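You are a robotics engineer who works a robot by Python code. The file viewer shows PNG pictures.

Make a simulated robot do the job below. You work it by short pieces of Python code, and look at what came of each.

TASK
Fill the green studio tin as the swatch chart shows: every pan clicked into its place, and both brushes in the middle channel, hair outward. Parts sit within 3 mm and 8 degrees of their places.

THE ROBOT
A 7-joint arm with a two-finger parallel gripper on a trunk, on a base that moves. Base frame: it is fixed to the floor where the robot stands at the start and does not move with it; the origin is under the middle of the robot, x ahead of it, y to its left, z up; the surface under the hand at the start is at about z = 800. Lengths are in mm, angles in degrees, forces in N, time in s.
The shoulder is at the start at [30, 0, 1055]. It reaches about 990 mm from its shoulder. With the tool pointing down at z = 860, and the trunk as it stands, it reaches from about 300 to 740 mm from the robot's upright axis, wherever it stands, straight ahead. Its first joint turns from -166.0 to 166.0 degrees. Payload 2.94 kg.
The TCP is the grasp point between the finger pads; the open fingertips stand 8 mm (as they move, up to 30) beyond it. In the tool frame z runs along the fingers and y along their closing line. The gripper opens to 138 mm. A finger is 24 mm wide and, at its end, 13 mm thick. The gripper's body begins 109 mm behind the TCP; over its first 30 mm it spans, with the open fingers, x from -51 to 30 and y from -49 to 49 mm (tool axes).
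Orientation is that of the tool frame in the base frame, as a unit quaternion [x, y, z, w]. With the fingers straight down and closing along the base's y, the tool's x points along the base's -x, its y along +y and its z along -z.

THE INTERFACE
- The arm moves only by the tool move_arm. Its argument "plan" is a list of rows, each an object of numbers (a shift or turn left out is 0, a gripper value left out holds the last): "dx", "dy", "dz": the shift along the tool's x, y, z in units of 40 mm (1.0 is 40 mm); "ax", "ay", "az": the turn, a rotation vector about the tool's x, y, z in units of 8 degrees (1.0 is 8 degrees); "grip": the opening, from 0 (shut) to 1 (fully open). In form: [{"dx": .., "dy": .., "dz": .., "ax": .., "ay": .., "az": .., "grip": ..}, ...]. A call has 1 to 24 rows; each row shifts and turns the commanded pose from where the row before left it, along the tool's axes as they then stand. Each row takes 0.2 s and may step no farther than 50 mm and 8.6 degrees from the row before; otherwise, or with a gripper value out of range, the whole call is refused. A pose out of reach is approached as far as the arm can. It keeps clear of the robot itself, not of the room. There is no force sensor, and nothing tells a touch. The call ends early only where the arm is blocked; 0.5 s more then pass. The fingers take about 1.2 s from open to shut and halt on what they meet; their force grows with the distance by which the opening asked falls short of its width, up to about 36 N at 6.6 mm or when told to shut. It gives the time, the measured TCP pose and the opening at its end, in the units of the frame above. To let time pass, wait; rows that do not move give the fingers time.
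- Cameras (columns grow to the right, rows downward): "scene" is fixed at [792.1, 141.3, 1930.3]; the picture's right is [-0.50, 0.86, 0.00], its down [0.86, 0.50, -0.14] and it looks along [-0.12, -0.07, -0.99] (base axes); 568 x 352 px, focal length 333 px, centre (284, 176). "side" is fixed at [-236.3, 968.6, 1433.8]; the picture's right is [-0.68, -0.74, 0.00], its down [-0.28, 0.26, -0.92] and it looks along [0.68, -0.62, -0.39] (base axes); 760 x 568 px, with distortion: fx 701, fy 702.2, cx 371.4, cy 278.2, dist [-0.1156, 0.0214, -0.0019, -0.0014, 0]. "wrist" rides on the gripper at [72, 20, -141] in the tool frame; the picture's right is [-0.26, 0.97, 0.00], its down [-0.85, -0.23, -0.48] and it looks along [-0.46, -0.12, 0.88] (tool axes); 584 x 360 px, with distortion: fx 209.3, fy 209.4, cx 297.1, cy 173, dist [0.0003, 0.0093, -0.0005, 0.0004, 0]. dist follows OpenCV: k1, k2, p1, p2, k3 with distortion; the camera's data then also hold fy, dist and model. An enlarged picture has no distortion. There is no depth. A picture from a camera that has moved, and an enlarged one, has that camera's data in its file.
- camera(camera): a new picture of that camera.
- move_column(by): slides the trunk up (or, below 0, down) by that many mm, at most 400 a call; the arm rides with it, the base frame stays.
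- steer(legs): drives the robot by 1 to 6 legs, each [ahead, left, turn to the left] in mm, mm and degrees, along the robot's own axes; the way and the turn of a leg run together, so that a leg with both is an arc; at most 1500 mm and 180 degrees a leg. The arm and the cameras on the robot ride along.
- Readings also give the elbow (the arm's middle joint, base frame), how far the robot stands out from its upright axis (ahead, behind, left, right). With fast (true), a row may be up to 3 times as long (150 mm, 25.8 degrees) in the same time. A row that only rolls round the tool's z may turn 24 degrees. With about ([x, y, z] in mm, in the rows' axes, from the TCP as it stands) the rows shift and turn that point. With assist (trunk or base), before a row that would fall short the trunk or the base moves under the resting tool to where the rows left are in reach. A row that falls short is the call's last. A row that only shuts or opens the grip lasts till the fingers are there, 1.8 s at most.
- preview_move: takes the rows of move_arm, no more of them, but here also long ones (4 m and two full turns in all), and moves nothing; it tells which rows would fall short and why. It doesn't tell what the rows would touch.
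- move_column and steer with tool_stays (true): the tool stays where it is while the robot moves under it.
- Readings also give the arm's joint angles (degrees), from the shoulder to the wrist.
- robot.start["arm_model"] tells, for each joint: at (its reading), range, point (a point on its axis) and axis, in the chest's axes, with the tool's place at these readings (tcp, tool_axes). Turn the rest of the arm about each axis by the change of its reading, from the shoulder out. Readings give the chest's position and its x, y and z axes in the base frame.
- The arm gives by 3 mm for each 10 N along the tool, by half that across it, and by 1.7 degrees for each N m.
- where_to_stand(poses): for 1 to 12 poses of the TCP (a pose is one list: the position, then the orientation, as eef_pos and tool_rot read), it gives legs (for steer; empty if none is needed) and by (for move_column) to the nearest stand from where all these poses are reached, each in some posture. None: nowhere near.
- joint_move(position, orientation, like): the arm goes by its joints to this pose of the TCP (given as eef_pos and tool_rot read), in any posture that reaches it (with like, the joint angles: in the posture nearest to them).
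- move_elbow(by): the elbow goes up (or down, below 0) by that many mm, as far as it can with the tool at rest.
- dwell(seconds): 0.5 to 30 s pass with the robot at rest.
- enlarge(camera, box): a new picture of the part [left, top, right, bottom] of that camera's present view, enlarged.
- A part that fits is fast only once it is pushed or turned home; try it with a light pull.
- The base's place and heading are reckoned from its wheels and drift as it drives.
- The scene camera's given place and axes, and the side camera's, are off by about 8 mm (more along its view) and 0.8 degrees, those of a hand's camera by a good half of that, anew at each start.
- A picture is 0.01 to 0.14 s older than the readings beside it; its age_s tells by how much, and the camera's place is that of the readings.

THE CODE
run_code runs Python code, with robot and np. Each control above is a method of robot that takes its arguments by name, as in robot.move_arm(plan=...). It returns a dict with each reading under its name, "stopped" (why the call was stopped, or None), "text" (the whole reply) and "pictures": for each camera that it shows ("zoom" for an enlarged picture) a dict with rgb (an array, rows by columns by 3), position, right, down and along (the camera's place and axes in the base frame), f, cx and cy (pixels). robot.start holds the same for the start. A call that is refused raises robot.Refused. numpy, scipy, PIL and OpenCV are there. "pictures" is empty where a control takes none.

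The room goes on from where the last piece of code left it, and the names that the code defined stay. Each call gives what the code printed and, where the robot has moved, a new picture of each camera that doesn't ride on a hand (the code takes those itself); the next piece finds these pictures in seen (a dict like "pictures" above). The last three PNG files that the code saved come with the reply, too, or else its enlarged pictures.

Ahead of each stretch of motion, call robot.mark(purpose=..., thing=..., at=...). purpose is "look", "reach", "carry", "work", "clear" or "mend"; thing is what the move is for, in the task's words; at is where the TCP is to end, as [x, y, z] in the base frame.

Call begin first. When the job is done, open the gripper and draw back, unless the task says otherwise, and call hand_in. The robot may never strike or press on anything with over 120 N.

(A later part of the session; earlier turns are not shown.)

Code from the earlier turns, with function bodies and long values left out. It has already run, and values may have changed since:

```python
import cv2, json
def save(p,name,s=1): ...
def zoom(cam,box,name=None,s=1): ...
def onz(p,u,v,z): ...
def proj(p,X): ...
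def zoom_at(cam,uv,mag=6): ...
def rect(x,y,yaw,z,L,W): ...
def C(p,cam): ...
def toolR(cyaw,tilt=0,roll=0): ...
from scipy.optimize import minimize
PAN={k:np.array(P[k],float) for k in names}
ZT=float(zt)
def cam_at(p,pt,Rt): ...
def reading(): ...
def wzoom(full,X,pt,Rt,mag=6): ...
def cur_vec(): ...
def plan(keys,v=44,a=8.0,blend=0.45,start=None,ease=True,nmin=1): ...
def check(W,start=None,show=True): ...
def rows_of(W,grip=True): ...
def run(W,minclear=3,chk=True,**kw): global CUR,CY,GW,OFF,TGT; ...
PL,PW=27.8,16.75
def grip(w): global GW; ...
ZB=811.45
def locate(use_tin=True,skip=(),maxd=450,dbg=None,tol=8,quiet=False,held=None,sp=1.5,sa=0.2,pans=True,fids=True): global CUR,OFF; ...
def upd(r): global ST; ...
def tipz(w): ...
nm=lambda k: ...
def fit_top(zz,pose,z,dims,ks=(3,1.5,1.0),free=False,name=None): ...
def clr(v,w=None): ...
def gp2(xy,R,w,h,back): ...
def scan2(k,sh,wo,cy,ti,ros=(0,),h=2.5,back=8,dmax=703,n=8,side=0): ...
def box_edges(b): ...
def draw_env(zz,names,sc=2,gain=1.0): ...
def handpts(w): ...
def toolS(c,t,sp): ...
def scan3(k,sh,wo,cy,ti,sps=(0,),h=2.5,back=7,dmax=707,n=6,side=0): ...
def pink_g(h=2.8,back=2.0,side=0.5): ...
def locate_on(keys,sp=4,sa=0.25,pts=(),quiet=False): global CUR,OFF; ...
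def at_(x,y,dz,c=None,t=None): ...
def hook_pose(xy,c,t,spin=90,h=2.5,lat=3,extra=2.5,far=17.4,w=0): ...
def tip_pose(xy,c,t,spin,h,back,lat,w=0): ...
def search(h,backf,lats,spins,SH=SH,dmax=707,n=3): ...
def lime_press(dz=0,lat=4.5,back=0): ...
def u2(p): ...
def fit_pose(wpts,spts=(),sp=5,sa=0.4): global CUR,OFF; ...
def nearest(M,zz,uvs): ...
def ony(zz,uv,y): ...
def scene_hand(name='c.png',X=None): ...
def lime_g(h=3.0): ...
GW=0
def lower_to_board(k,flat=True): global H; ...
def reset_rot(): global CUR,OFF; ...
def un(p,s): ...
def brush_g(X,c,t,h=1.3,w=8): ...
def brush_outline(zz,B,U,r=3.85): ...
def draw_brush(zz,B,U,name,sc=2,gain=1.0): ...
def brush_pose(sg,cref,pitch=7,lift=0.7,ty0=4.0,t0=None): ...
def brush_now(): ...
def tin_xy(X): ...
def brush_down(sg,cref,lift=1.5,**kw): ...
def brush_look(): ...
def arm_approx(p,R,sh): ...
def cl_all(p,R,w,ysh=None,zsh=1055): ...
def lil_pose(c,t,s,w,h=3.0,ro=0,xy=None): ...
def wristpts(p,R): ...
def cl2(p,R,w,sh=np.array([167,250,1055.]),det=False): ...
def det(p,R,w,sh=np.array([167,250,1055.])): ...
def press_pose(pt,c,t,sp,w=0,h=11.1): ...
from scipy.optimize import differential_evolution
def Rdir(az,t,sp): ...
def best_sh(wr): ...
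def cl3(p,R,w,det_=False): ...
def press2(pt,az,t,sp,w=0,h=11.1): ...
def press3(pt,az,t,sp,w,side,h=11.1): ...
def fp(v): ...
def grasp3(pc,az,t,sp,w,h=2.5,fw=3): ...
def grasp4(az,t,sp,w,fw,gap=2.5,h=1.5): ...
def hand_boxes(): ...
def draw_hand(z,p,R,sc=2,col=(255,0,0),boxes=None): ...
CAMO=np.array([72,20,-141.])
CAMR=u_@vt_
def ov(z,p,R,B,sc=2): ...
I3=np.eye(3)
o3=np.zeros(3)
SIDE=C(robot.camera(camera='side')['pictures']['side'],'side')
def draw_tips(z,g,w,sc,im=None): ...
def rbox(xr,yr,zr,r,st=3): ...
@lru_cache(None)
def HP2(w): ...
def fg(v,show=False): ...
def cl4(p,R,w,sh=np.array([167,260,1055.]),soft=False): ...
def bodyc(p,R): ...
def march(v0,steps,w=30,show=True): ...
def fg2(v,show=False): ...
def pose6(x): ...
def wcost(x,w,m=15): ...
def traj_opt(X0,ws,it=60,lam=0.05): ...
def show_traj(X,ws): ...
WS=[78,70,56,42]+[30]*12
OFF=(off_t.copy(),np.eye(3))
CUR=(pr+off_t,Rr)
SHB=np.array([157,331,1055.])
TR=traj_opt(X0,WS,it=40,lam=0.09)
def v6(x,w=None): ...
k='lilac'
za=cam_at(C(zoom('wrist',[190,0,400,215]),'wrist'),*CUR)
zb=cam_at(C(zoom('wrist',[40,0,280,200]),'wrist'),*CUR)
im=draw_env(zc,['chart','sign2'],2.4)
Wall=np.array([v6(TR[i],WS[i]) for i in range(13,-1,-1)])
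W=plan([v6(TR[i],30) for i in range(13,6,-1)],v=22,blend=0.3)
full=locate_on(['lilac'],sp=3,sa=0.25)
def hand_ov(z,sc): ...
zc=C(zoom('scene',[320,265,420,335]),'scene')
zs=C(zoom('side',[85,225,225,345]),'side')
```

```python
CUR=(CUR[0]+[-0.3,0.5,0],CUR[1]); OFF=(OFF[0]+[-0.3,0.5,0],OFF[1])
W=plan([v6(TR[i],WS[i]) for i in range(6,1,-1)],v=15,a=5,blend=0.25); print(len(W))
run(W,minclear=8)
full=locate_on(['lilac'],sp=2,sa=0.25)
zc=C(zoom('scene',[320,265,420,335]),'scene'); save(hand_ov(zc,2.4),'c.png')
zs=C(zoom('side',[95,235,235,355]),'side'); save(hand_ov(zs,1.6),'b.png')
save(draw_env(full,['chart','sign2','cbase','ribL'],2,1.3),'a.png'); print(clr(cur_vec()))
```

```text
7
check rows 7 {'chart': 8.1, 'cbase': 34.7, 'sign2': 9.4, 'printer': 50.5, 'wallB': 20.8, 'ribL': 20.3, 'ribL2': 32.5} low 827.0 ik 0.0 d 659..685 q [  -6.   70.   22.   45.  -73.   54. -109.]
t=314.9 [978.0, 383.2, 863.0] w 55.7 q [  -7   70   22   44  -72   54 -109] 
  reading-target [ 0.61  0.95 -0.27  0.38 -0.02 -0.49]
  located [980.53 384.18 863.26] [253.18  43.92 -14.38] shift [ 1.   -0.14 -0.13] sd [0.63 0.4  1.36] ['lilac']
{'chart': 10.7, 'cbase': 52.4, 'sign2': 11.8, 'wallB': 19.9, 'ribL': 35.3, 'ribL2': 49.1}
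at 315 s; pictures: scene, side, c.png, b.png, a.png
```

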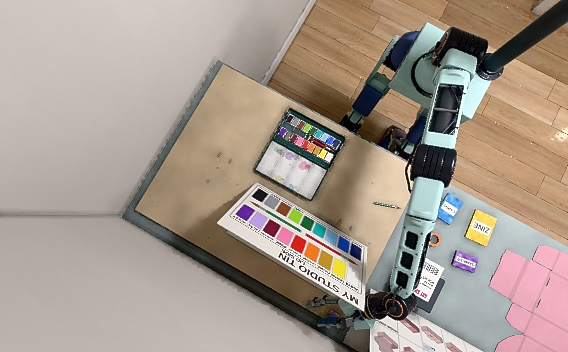

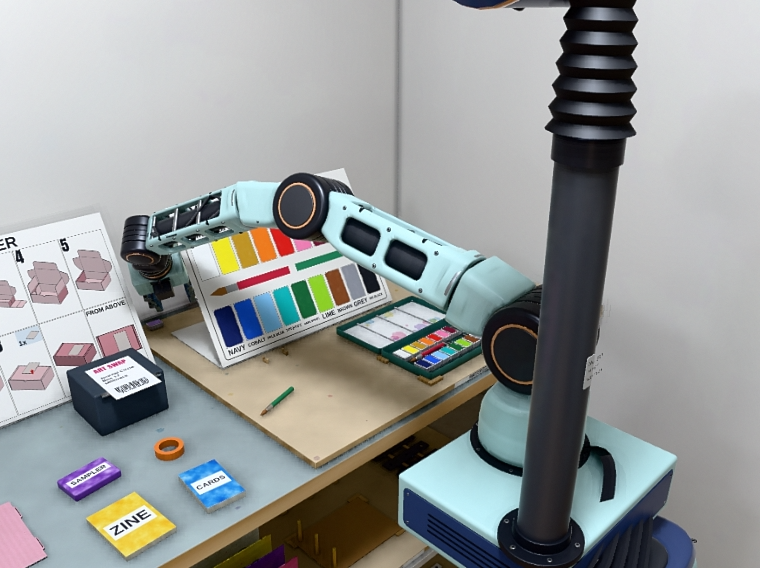

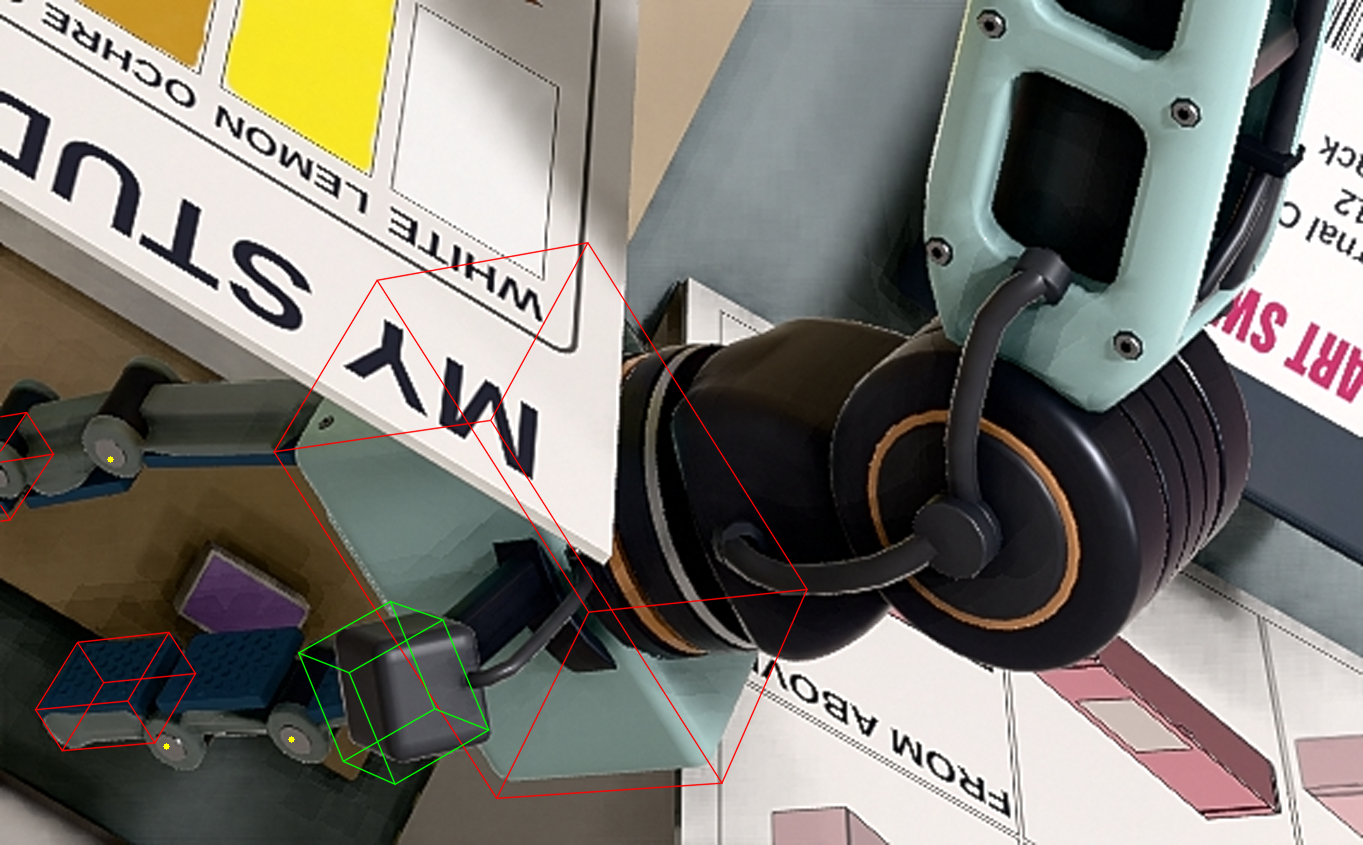

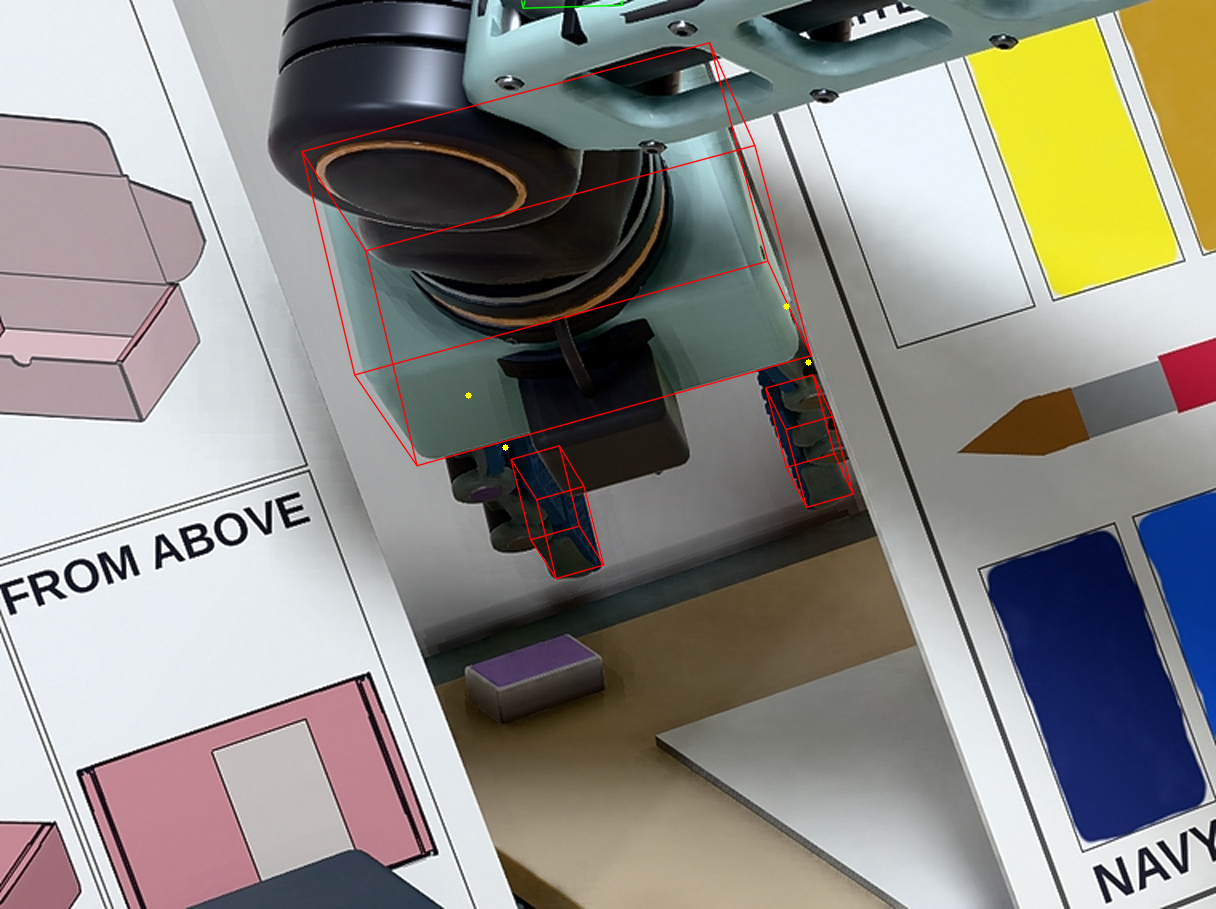

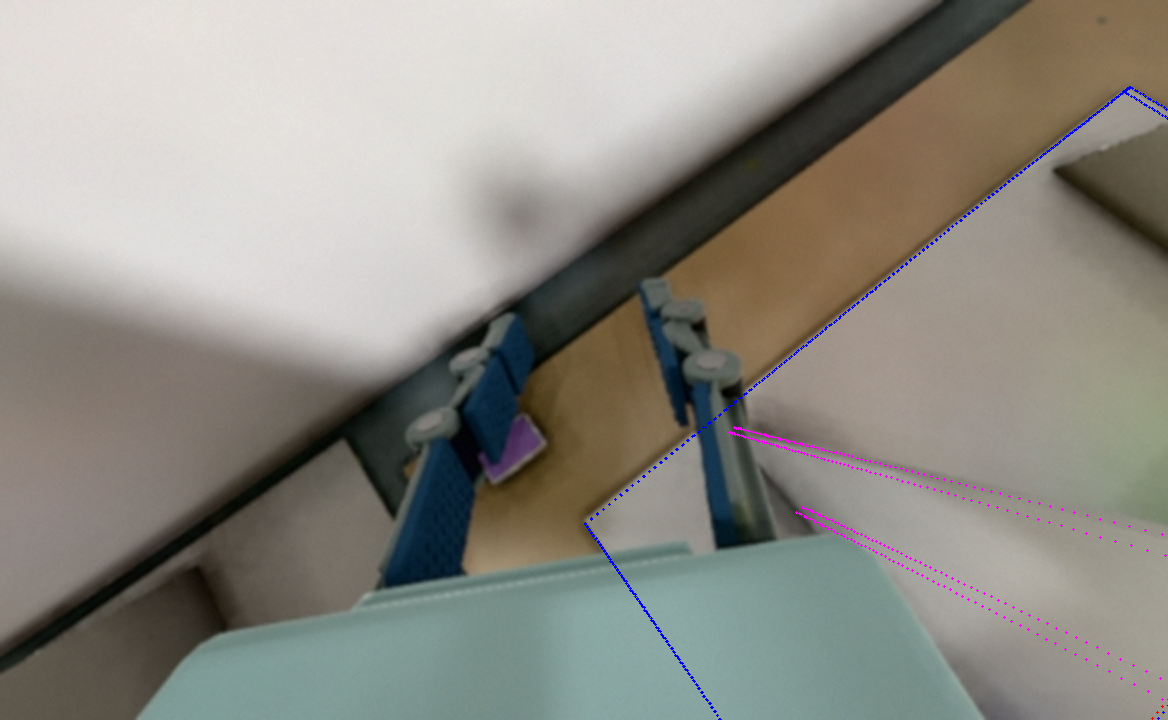

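```python
CUR=(CUR[0]+[-0.7,0.5,0],CUR[1]); OFF=(OFF[0]+[-0.7,0.5,0],OFF[1])
W=plan([v6(TR[i],WS[i]) for i in (1,0)],v=13,a=4.5,blend=0.25); print(len(W))
run(W,minclear=5.5)
full=locate_on(['lilac'],sp=2,sa=0.25)
zc=C(zoom('scene',[320,265,420,335]),'scene'); save(hand_ov(zc,2.4),'c.png')
zs=C(zoom('side',[95,235,235,355]),'side'); save(hand_ov(zs,1.6),'b.png')
im=draw_env(full,['chart','sign2','cbase','ribL'],2,1.3); cv2.polylines(im,[np.round(((proj(full,rect(*PAN[k],ZT,PL,PW))+.5)*2-.5)*16).astype(np.int32)],True,(255,255,0),1,cv2.LINE_AA,4); save(im,'a.png'); print(clr(cur_vec()))
```

```text
4
check rows 4 {'chart': 6.1, 'cbase': 46.3, 'sign2': 6.0, 'wallB': 20.0, 'ribL': 35.1, 'ribL2': 48.5} low 826.9 ik 0.0 d 671..683 q [  -2.   67.   27.   51.  -69.   46. -114.]
t=316.6 [976.1, 415.0, 863.1] w 77.6 q [  -2   67   27   51  -68   46 -114] 
  reading-target [ 0.26 -1.07 -0.71 -0.16 -0.13  0.54]
  located [978.46 418.24 859.64] [254.77  40.15  -5.02] shift [ 1.68 -0.1  -0.76] sd [0.44 0.39 1.49] ['lilac']
{'chart': 6.3, 'cbase': 47.1, 'sign2': 5.0, 'wallB': 22.8, 'ribL': 41.1, 'ribL2': 53.2}
at 317 s; pictures: scene, side, c.png, b.png, a.png
```

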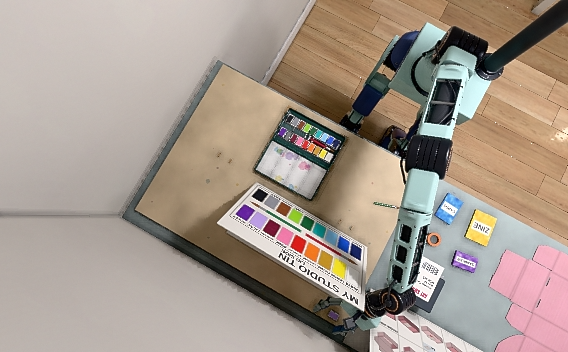

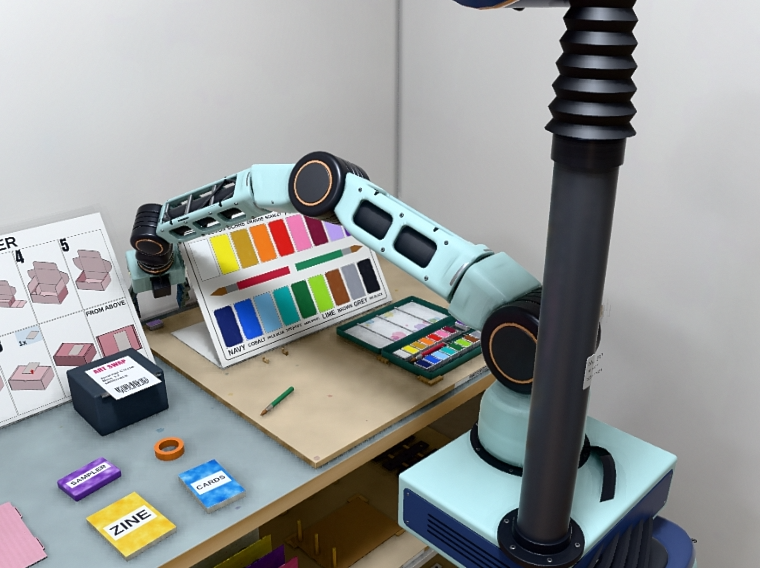

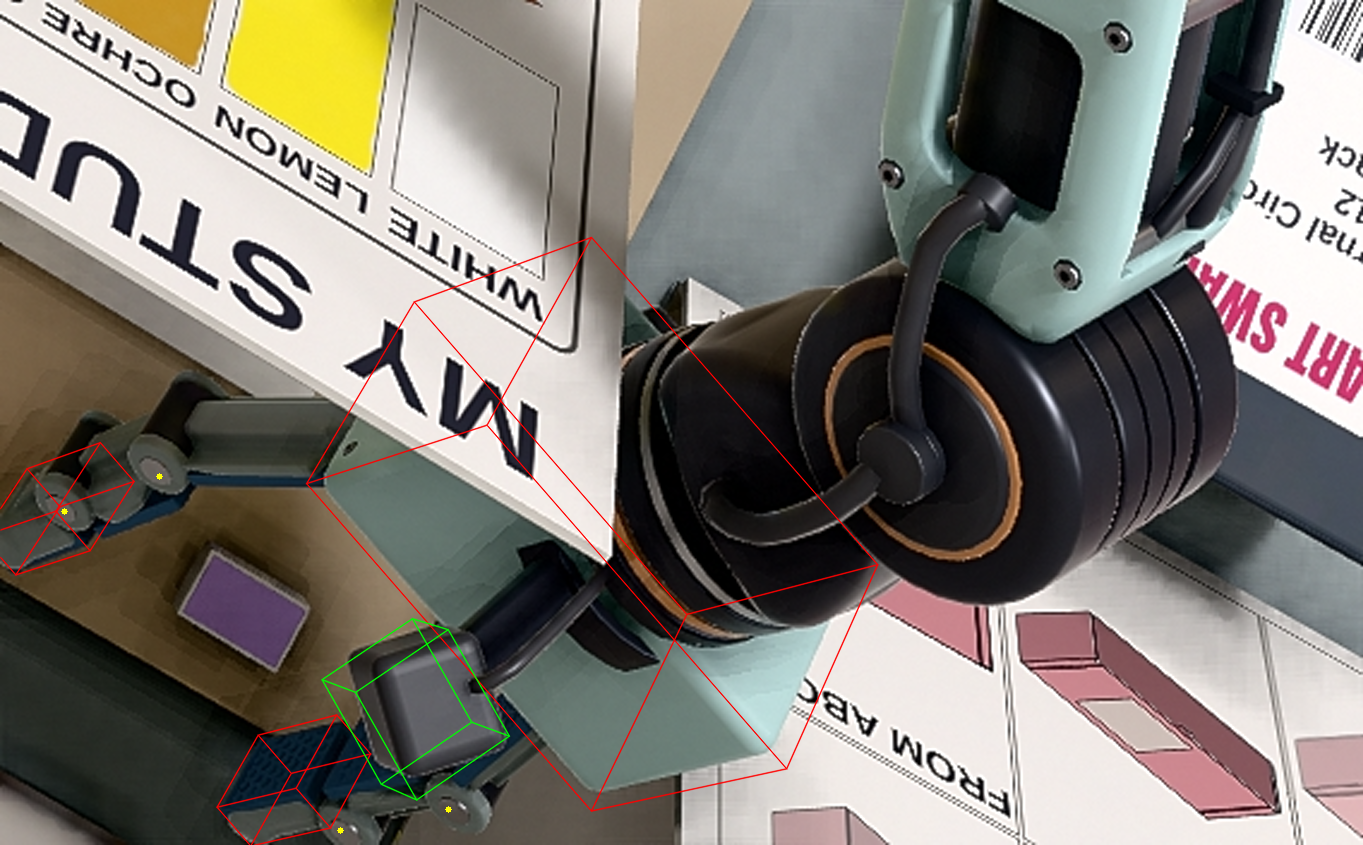

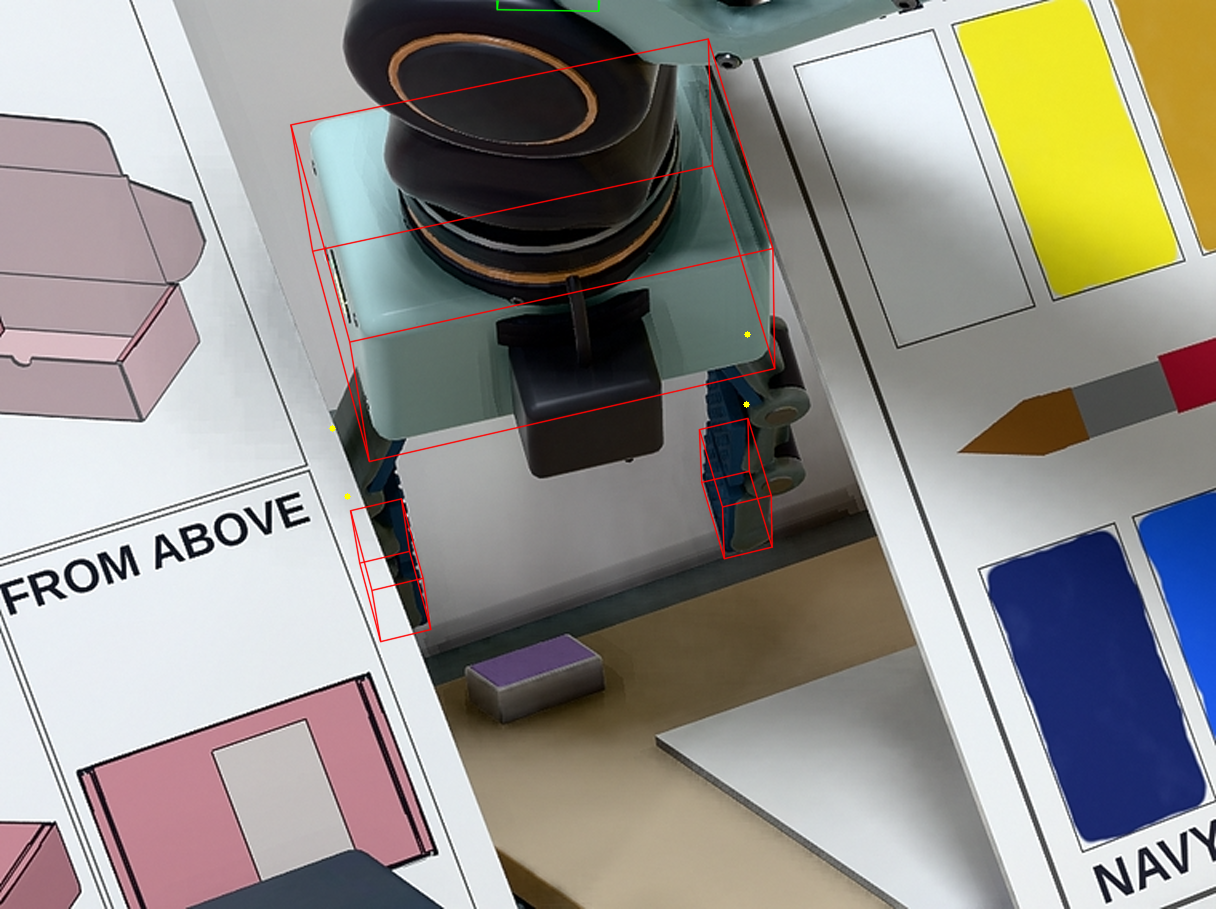

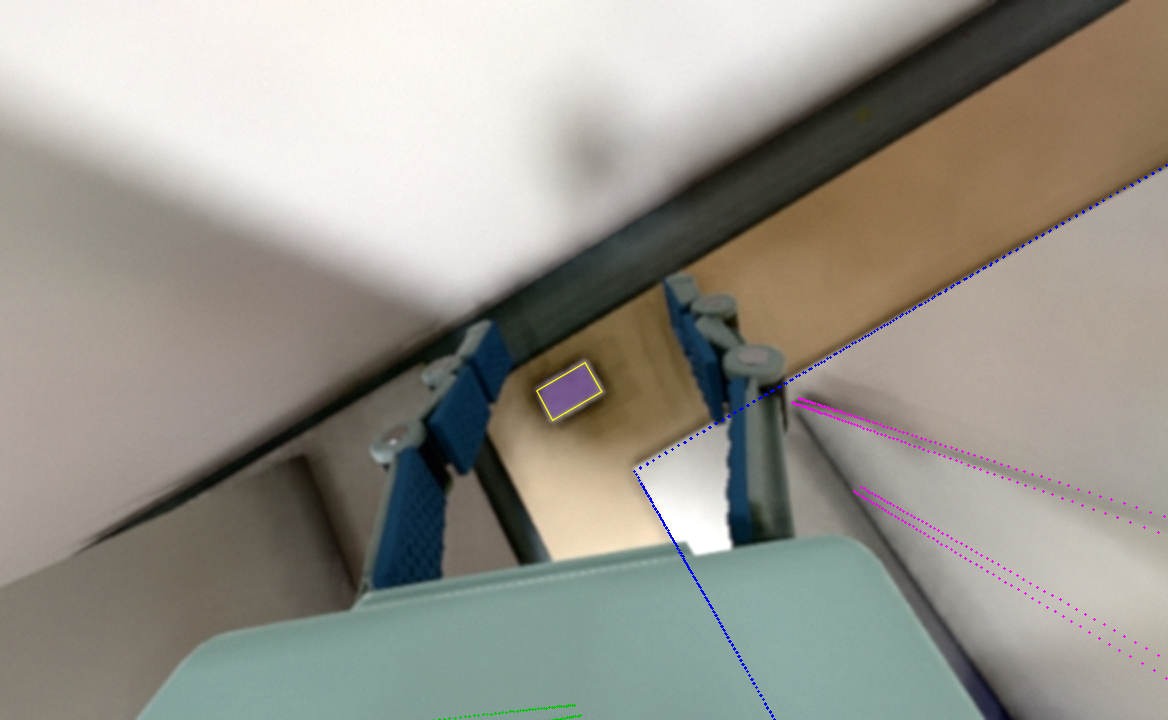

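```python
h=77.6/2; e_=tipz(77.6)
Ts=[np.array([-13.6,h+13.9,e_-77]),np.array([-13.6,h+13,e_-37])]
print('side model',[(proj(zs,CUR[0]+CUR[1]@T)[0]+.5)*1.6-.5 for T in Ts])
zs2=C(zoom_at('side',proj(SIDE,CUR[0]+CUR[1]@[0,20,-10])[0],9),'side')
im=cv2.resize(np.clip(zs2['rgb']*2.0,0,255).astype(np.uint8),None,fx=1.6,fy=1.6,interpolation=cv2.INTER_CUBIC)
T_=Ts+[np.array([sx*12,s*(h+a),e_]) for sx in (1,-1) for s in (1,-1) for a in (0,)]
for q in (proj(zs2,np.array(T_)@CUR[1].T+CUR[0])+.5)*1.6-.5: cv2.circle(im,(int(round(q[0])),int(round(q[1]))),3,(255,255,0),-1); print(q)
cv2.polylines(im,[np.round(((proj(zs2,rect(*PAN[k],ZT,PL,PW))+.5)*1.6-.5)*16).astype(np.int32)],True,(255,255,0),1,cv2.LINE_AA,4)
save(im,'b.png'); print(zs2['f']*1.6/np.linalg.norm(CUR[0]-zs2['position']),'px/mm')
zz=wzoom(full,np.r_[PAN[k][:2],ZT],*CUR); print(fit_top(zz,PAN[k],ZT,np.array([PL,PW]),free=True,name='a.png'))
```

```text
side model [array([773.72, 423.45]), array([771.42, 492.11])]
[867.92 348.51]
[863.58 477.89]
[729.91 459.25]
[182.37 588.42]
[772.53 602.85]
[222.32 735.72]
6.767104557159113 px/mm
  fit [973.97 434.13  89.6   27.69  16.69] inl [21 21 21 21]
[973.97 434.13  89.6 ]
at 317 s; pictures: b.png, a.png
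```

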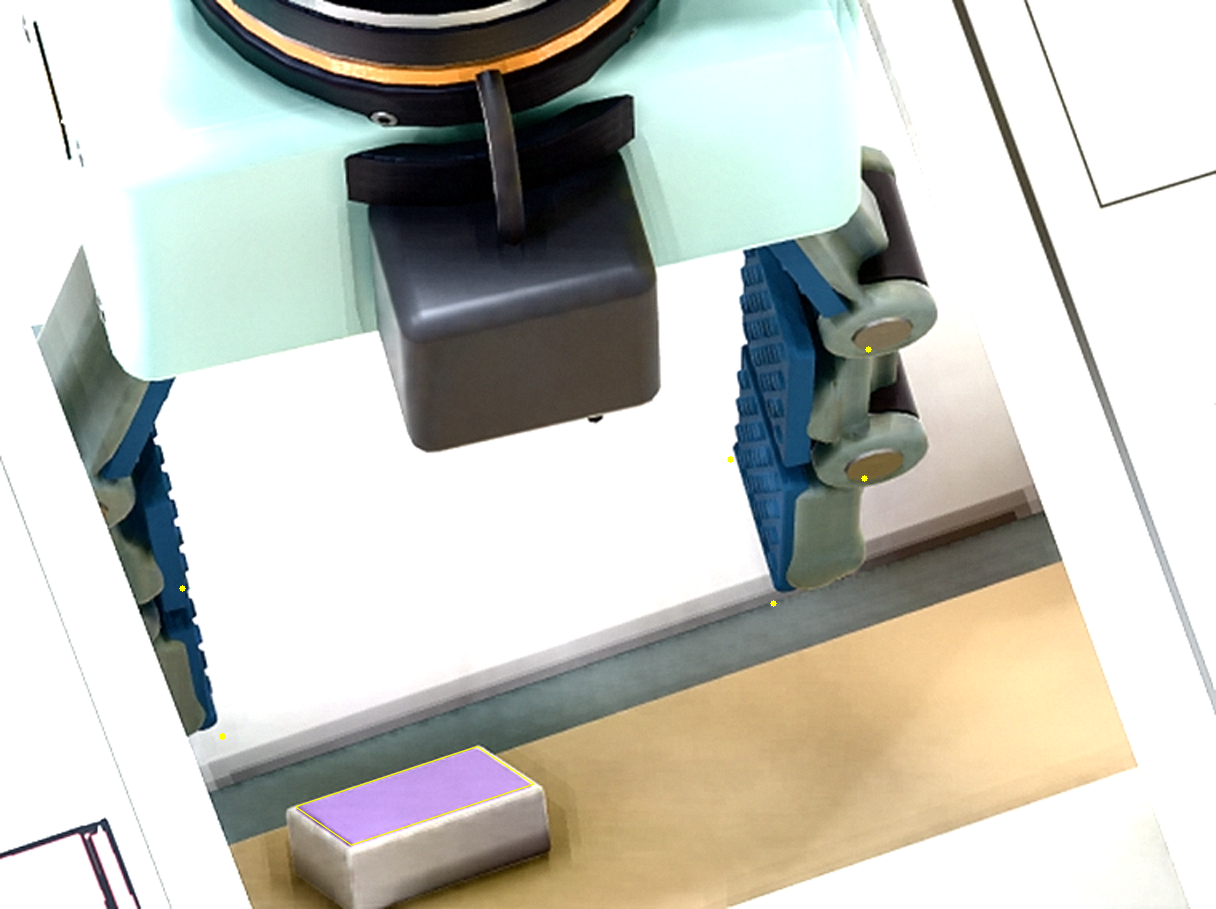

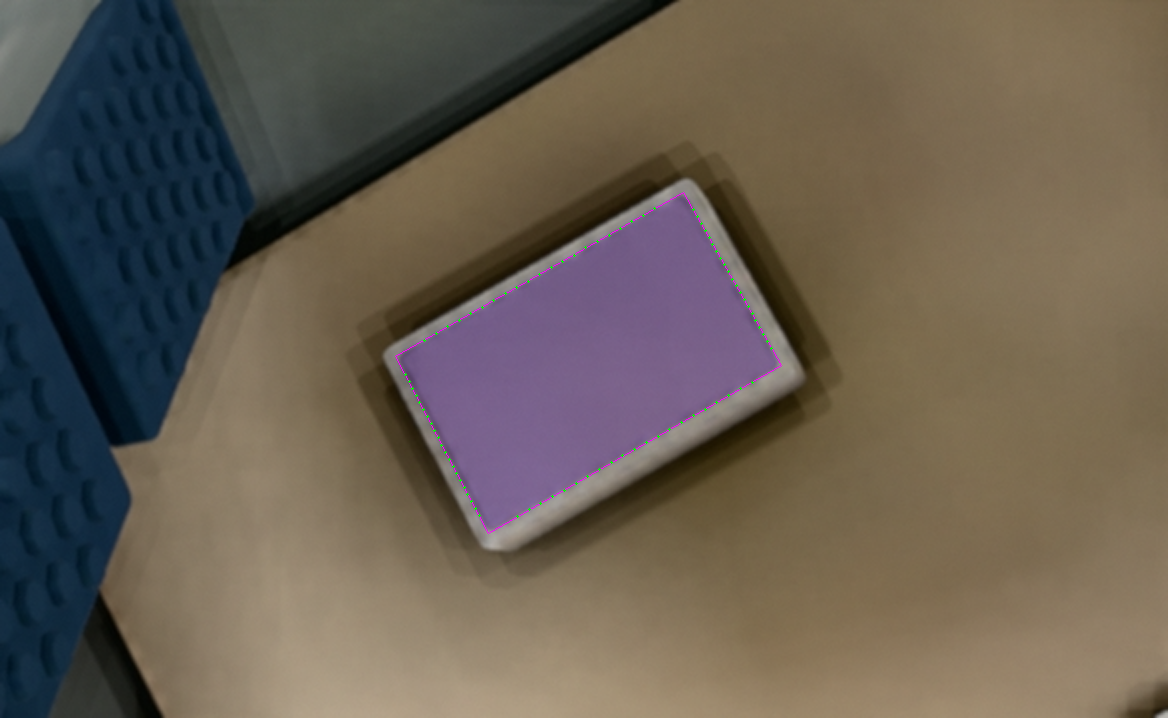

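```python
v_=full['position']-np.r_[PAN[k][:2],ZT]; v_/=np.linalg.norm(v_); print(v_)
CUR=(CUR[0]+1.4*v_,CUR[1]); OFF=(OFF[0]+1.4*v_,OFF[1]); print(CUR[0])
PAN[k]=np.array([973.97,434.13,89.7]); LP=rect(*PAN[k],ZT,30,19)[:,:2]
def cl5(p,R,w): 
    c,d=cl4(p,R,w,SHB); return c.min()-max(0,d-693)
def fg(v,show=False,fw=1.0,mis=20):
    az,t,sp,w=v; w=int(round(w/2)*2); p,R,hi,hi2,ca=grasp4(az,t,sp,w,fw,gap=2.5,h=1.3)
    c=min(cl5(p,R,w),cl5(p,R,30))
    need=30*np.cos(np.radians(90-ca))+19*abs(np.sin(np.radians(90-ca)))+6
    if show: print(np.round(v,1),'clear %.1f hi %.1f %.1f ca %.0f'%(c,hi,hi2,ca),np.round(p,1),cl3(p,R,w,True))
    return -c+2*max(0,hi-5.0)+2*max(0,hi2-5.5)+max(0,90-ca-mis)+max(0,need-w)
for fw in (1.0,3.0):
    r=differential_evolution(lambda v:fg(v,fw=fw),[(-30,-10),(30,52),(170,184),(50,96)],popsize=9,maxiter=30,seed=2,polish=False,tol=1e-3); fg(r.x,True,fw)
fg([-22.9,40.4,174.1,78],True,1.0)
```

```text
[-0.17 -0.1   0.98]
[978.22 418.1  861.01]
[-25.9  34.4 172.7  79.6] clear 5.6 hi 5.1 3.5 ca 70 [963.8 418.7 846.9] chart 5.6 at [   4   38 -200]; sign2 5.8 at [ -10  -49 -117]; ribL 31.5 at [-14  64 -12] d=661
[-25.5  35.7 173.4  79.9] clear 5.7 hi 4.8 3.5 ca 70 [965.  418.1 846.6] chart 5.8 at [   4   38 -200]; sign2 5.7 at [ -10  -49 -117]; ribL 31.6 at [-14  64 -12] d=658
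[-22.9  40.4 174.1  78. ] clear 0.1 hi 4.8 3.2 ca 72 [961.4 420.1 845.8] chart 0.1 at [ -29   48 -174]; sign2 7.8 at [   6  -49 -117]; ribL 31.2 at [-14  63 -12] d=635
at 317 s; pictures: none, as the robot has not moved
```

```python
r=minimize(lambda v:fg([*v,78]),[-25.5,34.4,173],method='Nelder-Mead',options=dict(maxfev=150,initial_simplex=np.array([-25.5,34.4,173])+np.vstack([np.zeros(3),np.diag([1,1,1])]))); fg([*r.x,78],True)
p,R,*_=grasp4(*r.x,78,1.0,gap=2.5,h=1.3); G1=np.r_[p,r.x]; g=v6(G1,78)
c0=cur_vec(); W=np.array([c0+(g-c0)*a for a in (.35,.7,.92,1)]); W[:,6]=78
print([cl4(w_[:3],toolR(*w_[3:6]),78,SHB)[0][:2].round(1) for w_ in W])
robot.mark(purpose='reach',thing=nm(k),at=list(g[:3]))
run(W,minclear=4.5)
full=locate_on(['lilac'],sp=1.5,sa=0.25); print(clr(cur_vec()))
def side_tips(name='b.png',gain=1.8):
    h=ST['opening']/2; e_=tipz(2*h)
    zs2=C(zoom_at('side',proj(SIDE,CUR[0]+CUR[1]@[0,0,5])[0],9),'side')
    im=cv2.resize(np.clip(zs2['rgb']*gain,0,255).astype(np.uint8),None,fx=1.6,fy=1.6,interpolation=cv2.INTER_CUBIC)
    T_=[np.array([-13.6,s*(h+a),e_-b]) for s in (1,-1) for a,b in ((13.9,77),(13,37))]+[np.array([sx*12,s*h,e_]) for sx in (1,-1) for s in (1,-1)]
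    for q in (proj(zs2,np.array(T_)@CUR[1].T+CUR[0])+.5)*1.6-.5: cv2.circle(im,(int(round(q[0])),int(round(q[1]))),3,(255,255,0),-1)
    save(im,name)
side_tips()
zz=wzoom(full,CUR[0]+CUR[1]@[0,0,15],*CUR,3.5); save(cv2.resize(np.clip(zz['rgb']*1.4,0,255).astype(np.uint8),None,fx=2,fy=2,interpolation=cv2.INTER_CUBIC),'a.png')
```

```text
[-25.3  34.7 172.9  78. ] clear 5.6 hi 5.0 3.4 ca 71 [964.  419.6 846.8] chart 5.6 at [ -29   48 -174]; sign2 5.6 at [ -10  -49 -117]; ribL 33.1 at [-14  63 -12] d=660
[array([6.1, 5.6]), array([5.9, 5.6]), array([5.7, 5.6]), array([5.6, 5.6])]
check rows 4 {'chart': 5.6, 'cbase': 25.6, 'sign2': 5.6, 'wallB': 25.6, 'ribL': 33.1, 'ribL2': 45.4} low 813.9 ik 0.0 d 671..678 q [  -1.   69.   30.   47.  -64.   51. -120.]
t=317.6 [960.8, 418.4, 848.7] w 77.6 q [  -2   69   30   47  -64   51 -120] 
  reading-target [-1.49  1.1  -1.21 -0.22  0.23 -0.27]
  located [962.58 420.41 847.03] [253.29  34.33  -4.86] shift [-1.38  0.84  0.19] sd [0.39 0.36 0.98] ['lilac']
{'chart': 4.4, 'cbase': 24.5, 'sign2': 5.5, 'wallB': 39.4, 'ribL': 32.9, 'ribL2': 45.2}
at 318 s; pictures: scene, side, b.png, a.png
```

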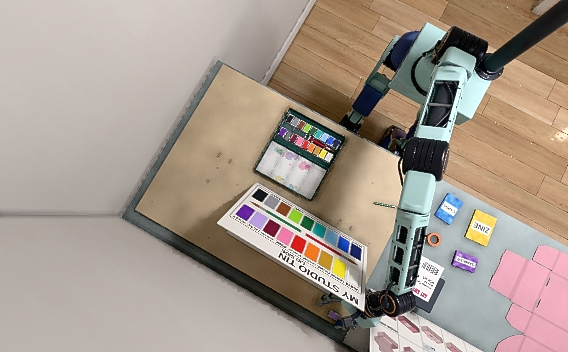

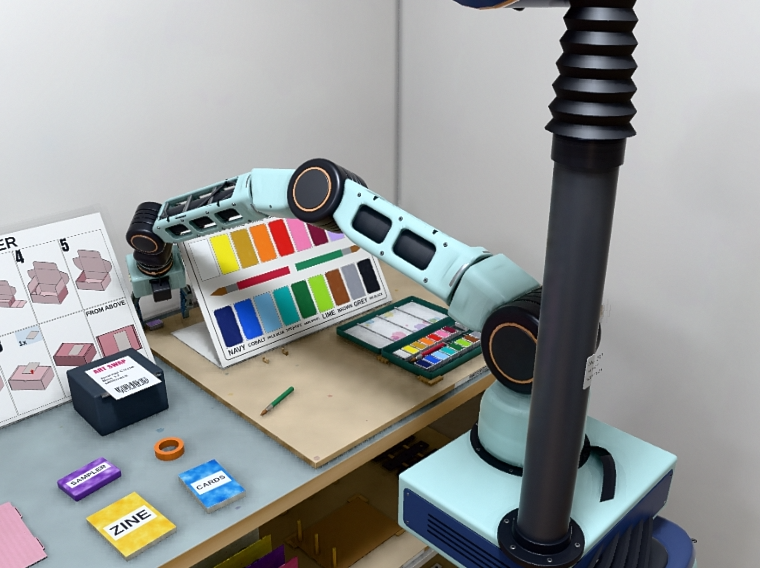

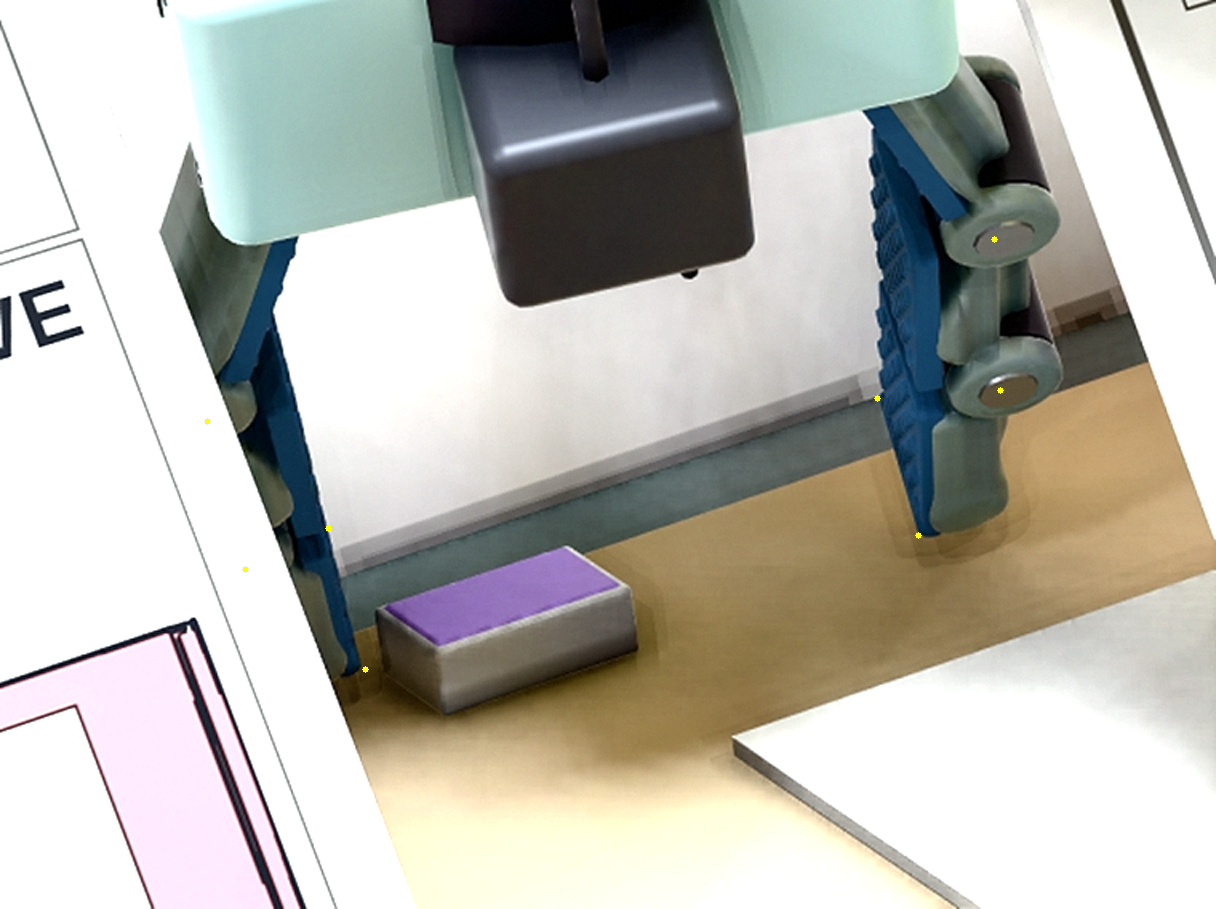

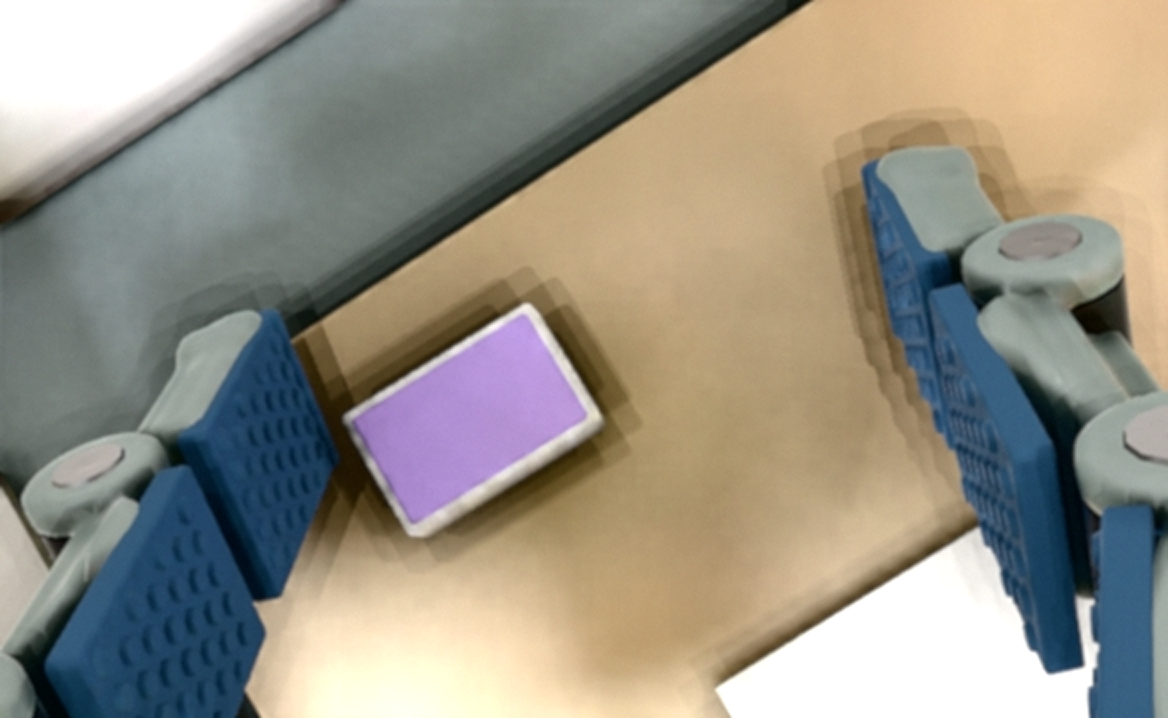

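```python
grip(40)
full=cam_at(reading()[0],*CUR)
zz=wzoom(full,CUR[0]+CUR[1]@[0,0,15],*CUR,4.5); save(cv2.resize(np.clip(zz['rgb']*1.3,0,255).astype(np.uint8),None,fx=2,fy=2,interpolation=cv2.INTER_CUBIC),'a.png')
side_tips()
```

```text
t=318.4 [960.9, 418.4, 848.8] w 39.8 q [  -2   69   30   47  -64   51 -120]
at 318 s; pictures: scene, side, a.png, b.png
```

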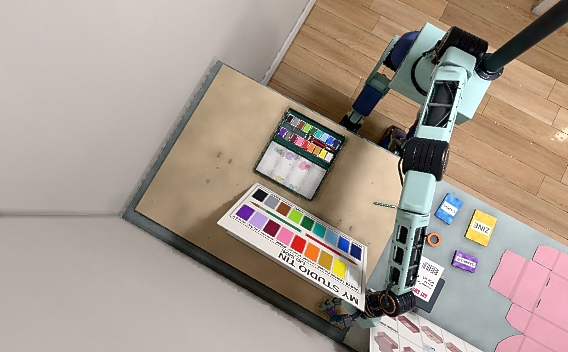

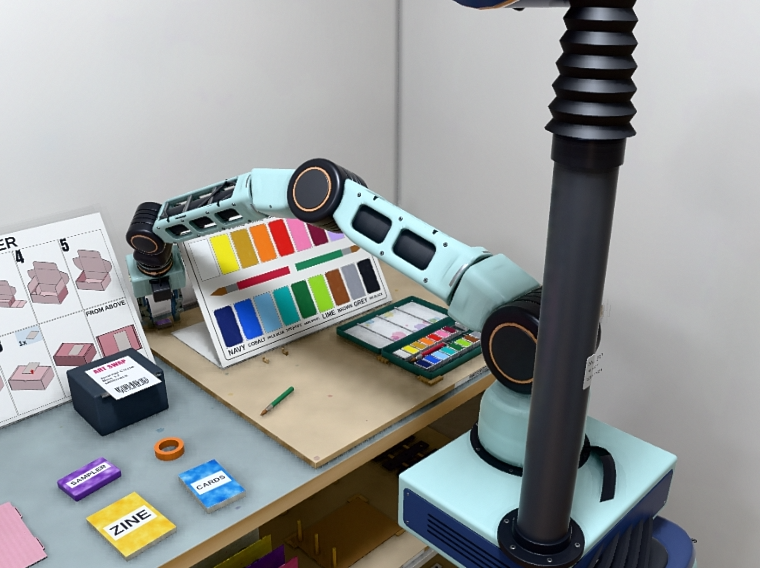

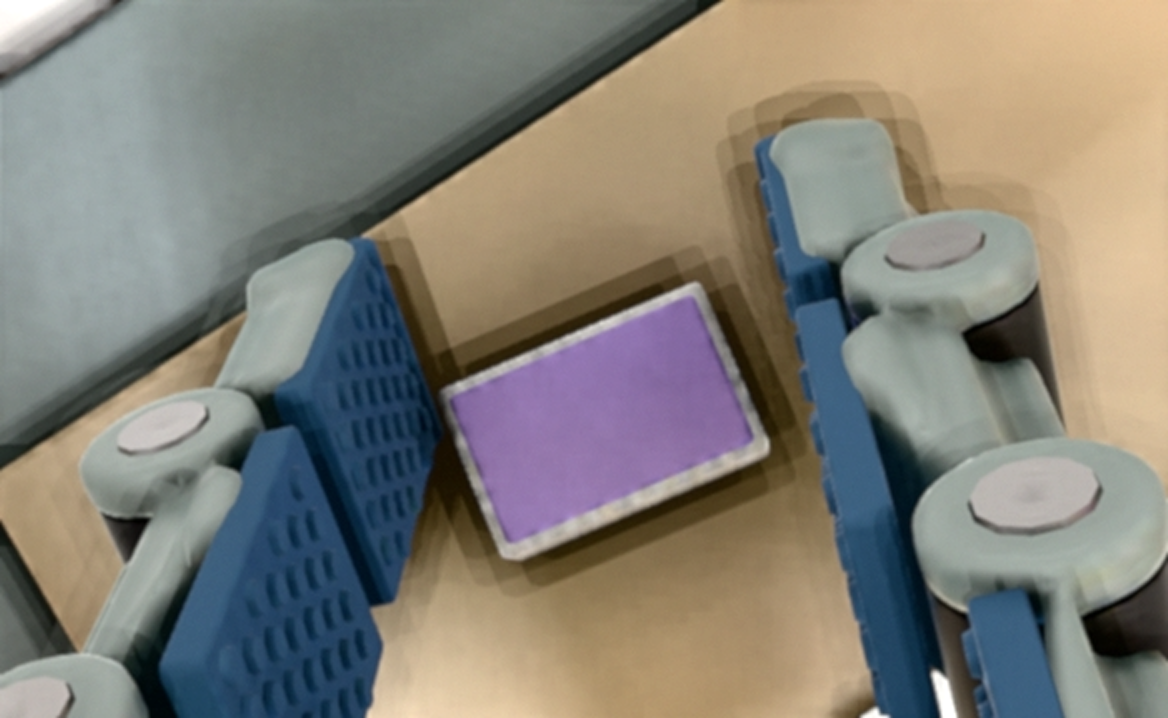

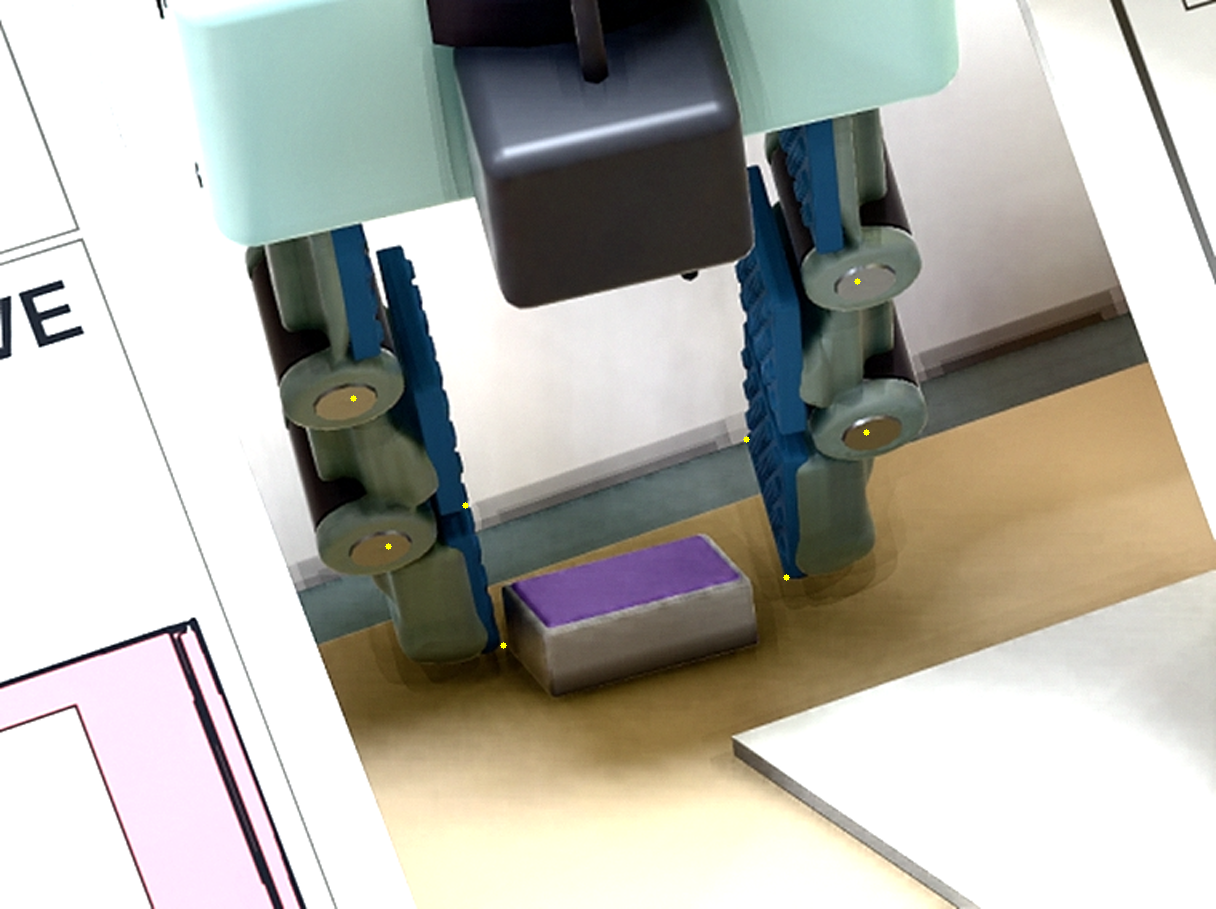

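```python
P4=np.array([u2(zz,*q) if False else q for q in [(452,398),(694,292),(752,442),(508,542)]],float)
Xc=np.array([onz(zz,(q[0]+.5)/2-.5,(q[1]+.5)/2-.5,ZT) for q in P4]); print(Xc)
c_=Xc.mean(0); d_=(Xc[0]-Xc[1]+Xc[3]-Xc[2]); yaw=np.degrees(np.arctan2(d_[1],d_[0]))
PAN[k]=fit_top(zz,np.r_[c_[:2],yaw],ZT,np.array([PL,PW]),free=True,name='a.png'); print(PAN[k])
def pads_rel(p,R,w=30):
    n=R[:2,1]*np.sign(R[1,1]); n/=np.linalg.norm(n); f=np.array([n[1],-n[0]]); LPn=rect(*PAN[k],ZT,30,19)[:,:2]
    print('closing azimuth %.1f'%np.degrees(np.arctan2(n[1],n[0])))
    for s in (1,-1):
        P_=p+R@[-12,s*w/2,tipz(w)]; print(' low corner f %.1f n %.1f h %.1f'%((P_[:2]-PAN[k][:2])@f,(P_[:2]-PAN[k][:2])@n,P_[2]-ZB))
    print(' pan corners',np.round(np.c_[(LPn-PAN[k][:2])@f,(LPn-PAN[k][:2])@n],1).tolist())
pads_rel(*CUR)
```

```text
[[976.34 431.51 822.22]
 [972.34 404.01 822.22]
 [955.74 407.18 822.22]
 [960.26 434.24 822.22]]
  fit [966.17 419.33  81.2   28.08  16.86] inl [21 21 21 21]
[966.17 419.33  81.2 ]
closing azimuth 70.5
 low corner f 3.3 n -17.3 h 5.1
 low corner f 3.3 n 12.6 h 3.0
 pan corners [[-12.1, 13.0], [-6.6, -16.5], [12.1, -13.0], [6.6, 16.5]]
at 318 s; pictures: a.png
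```

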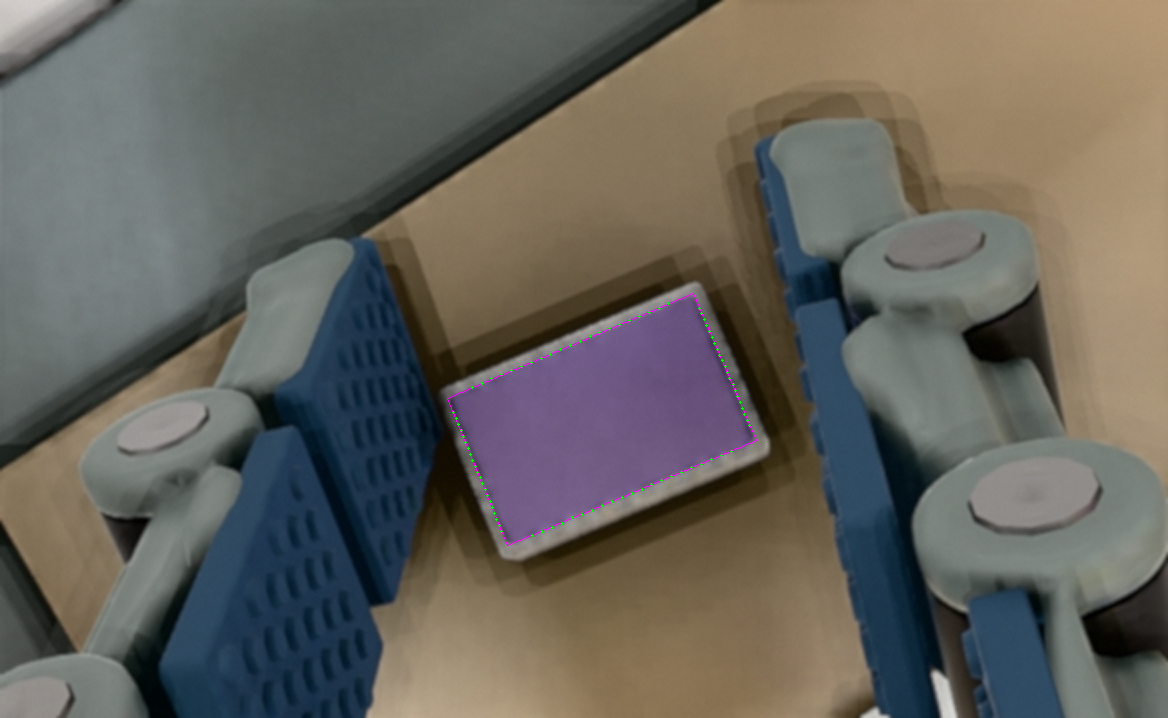

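```python
grip(0)
full=cam_at(reading()[0],*CUR)
zz=wzoom(full,CUR[0]+CUR[1]@[0,0,15],*CUR,5); save(cv2.resize(np.clip(zz['rgb']*1.3,0,255).astype(np.uint8),None,fx=2,fy=2,interpolation=cv2.INTER_CUBIC),'a.png')
side_tips()
```

```text
t=319.2 [960.8, 418.4, 848.9] w 31.7 q [  -2   69   30   47  -64   51 -120]
at 319 s; pictures: scene, side, a.png, b.png
```

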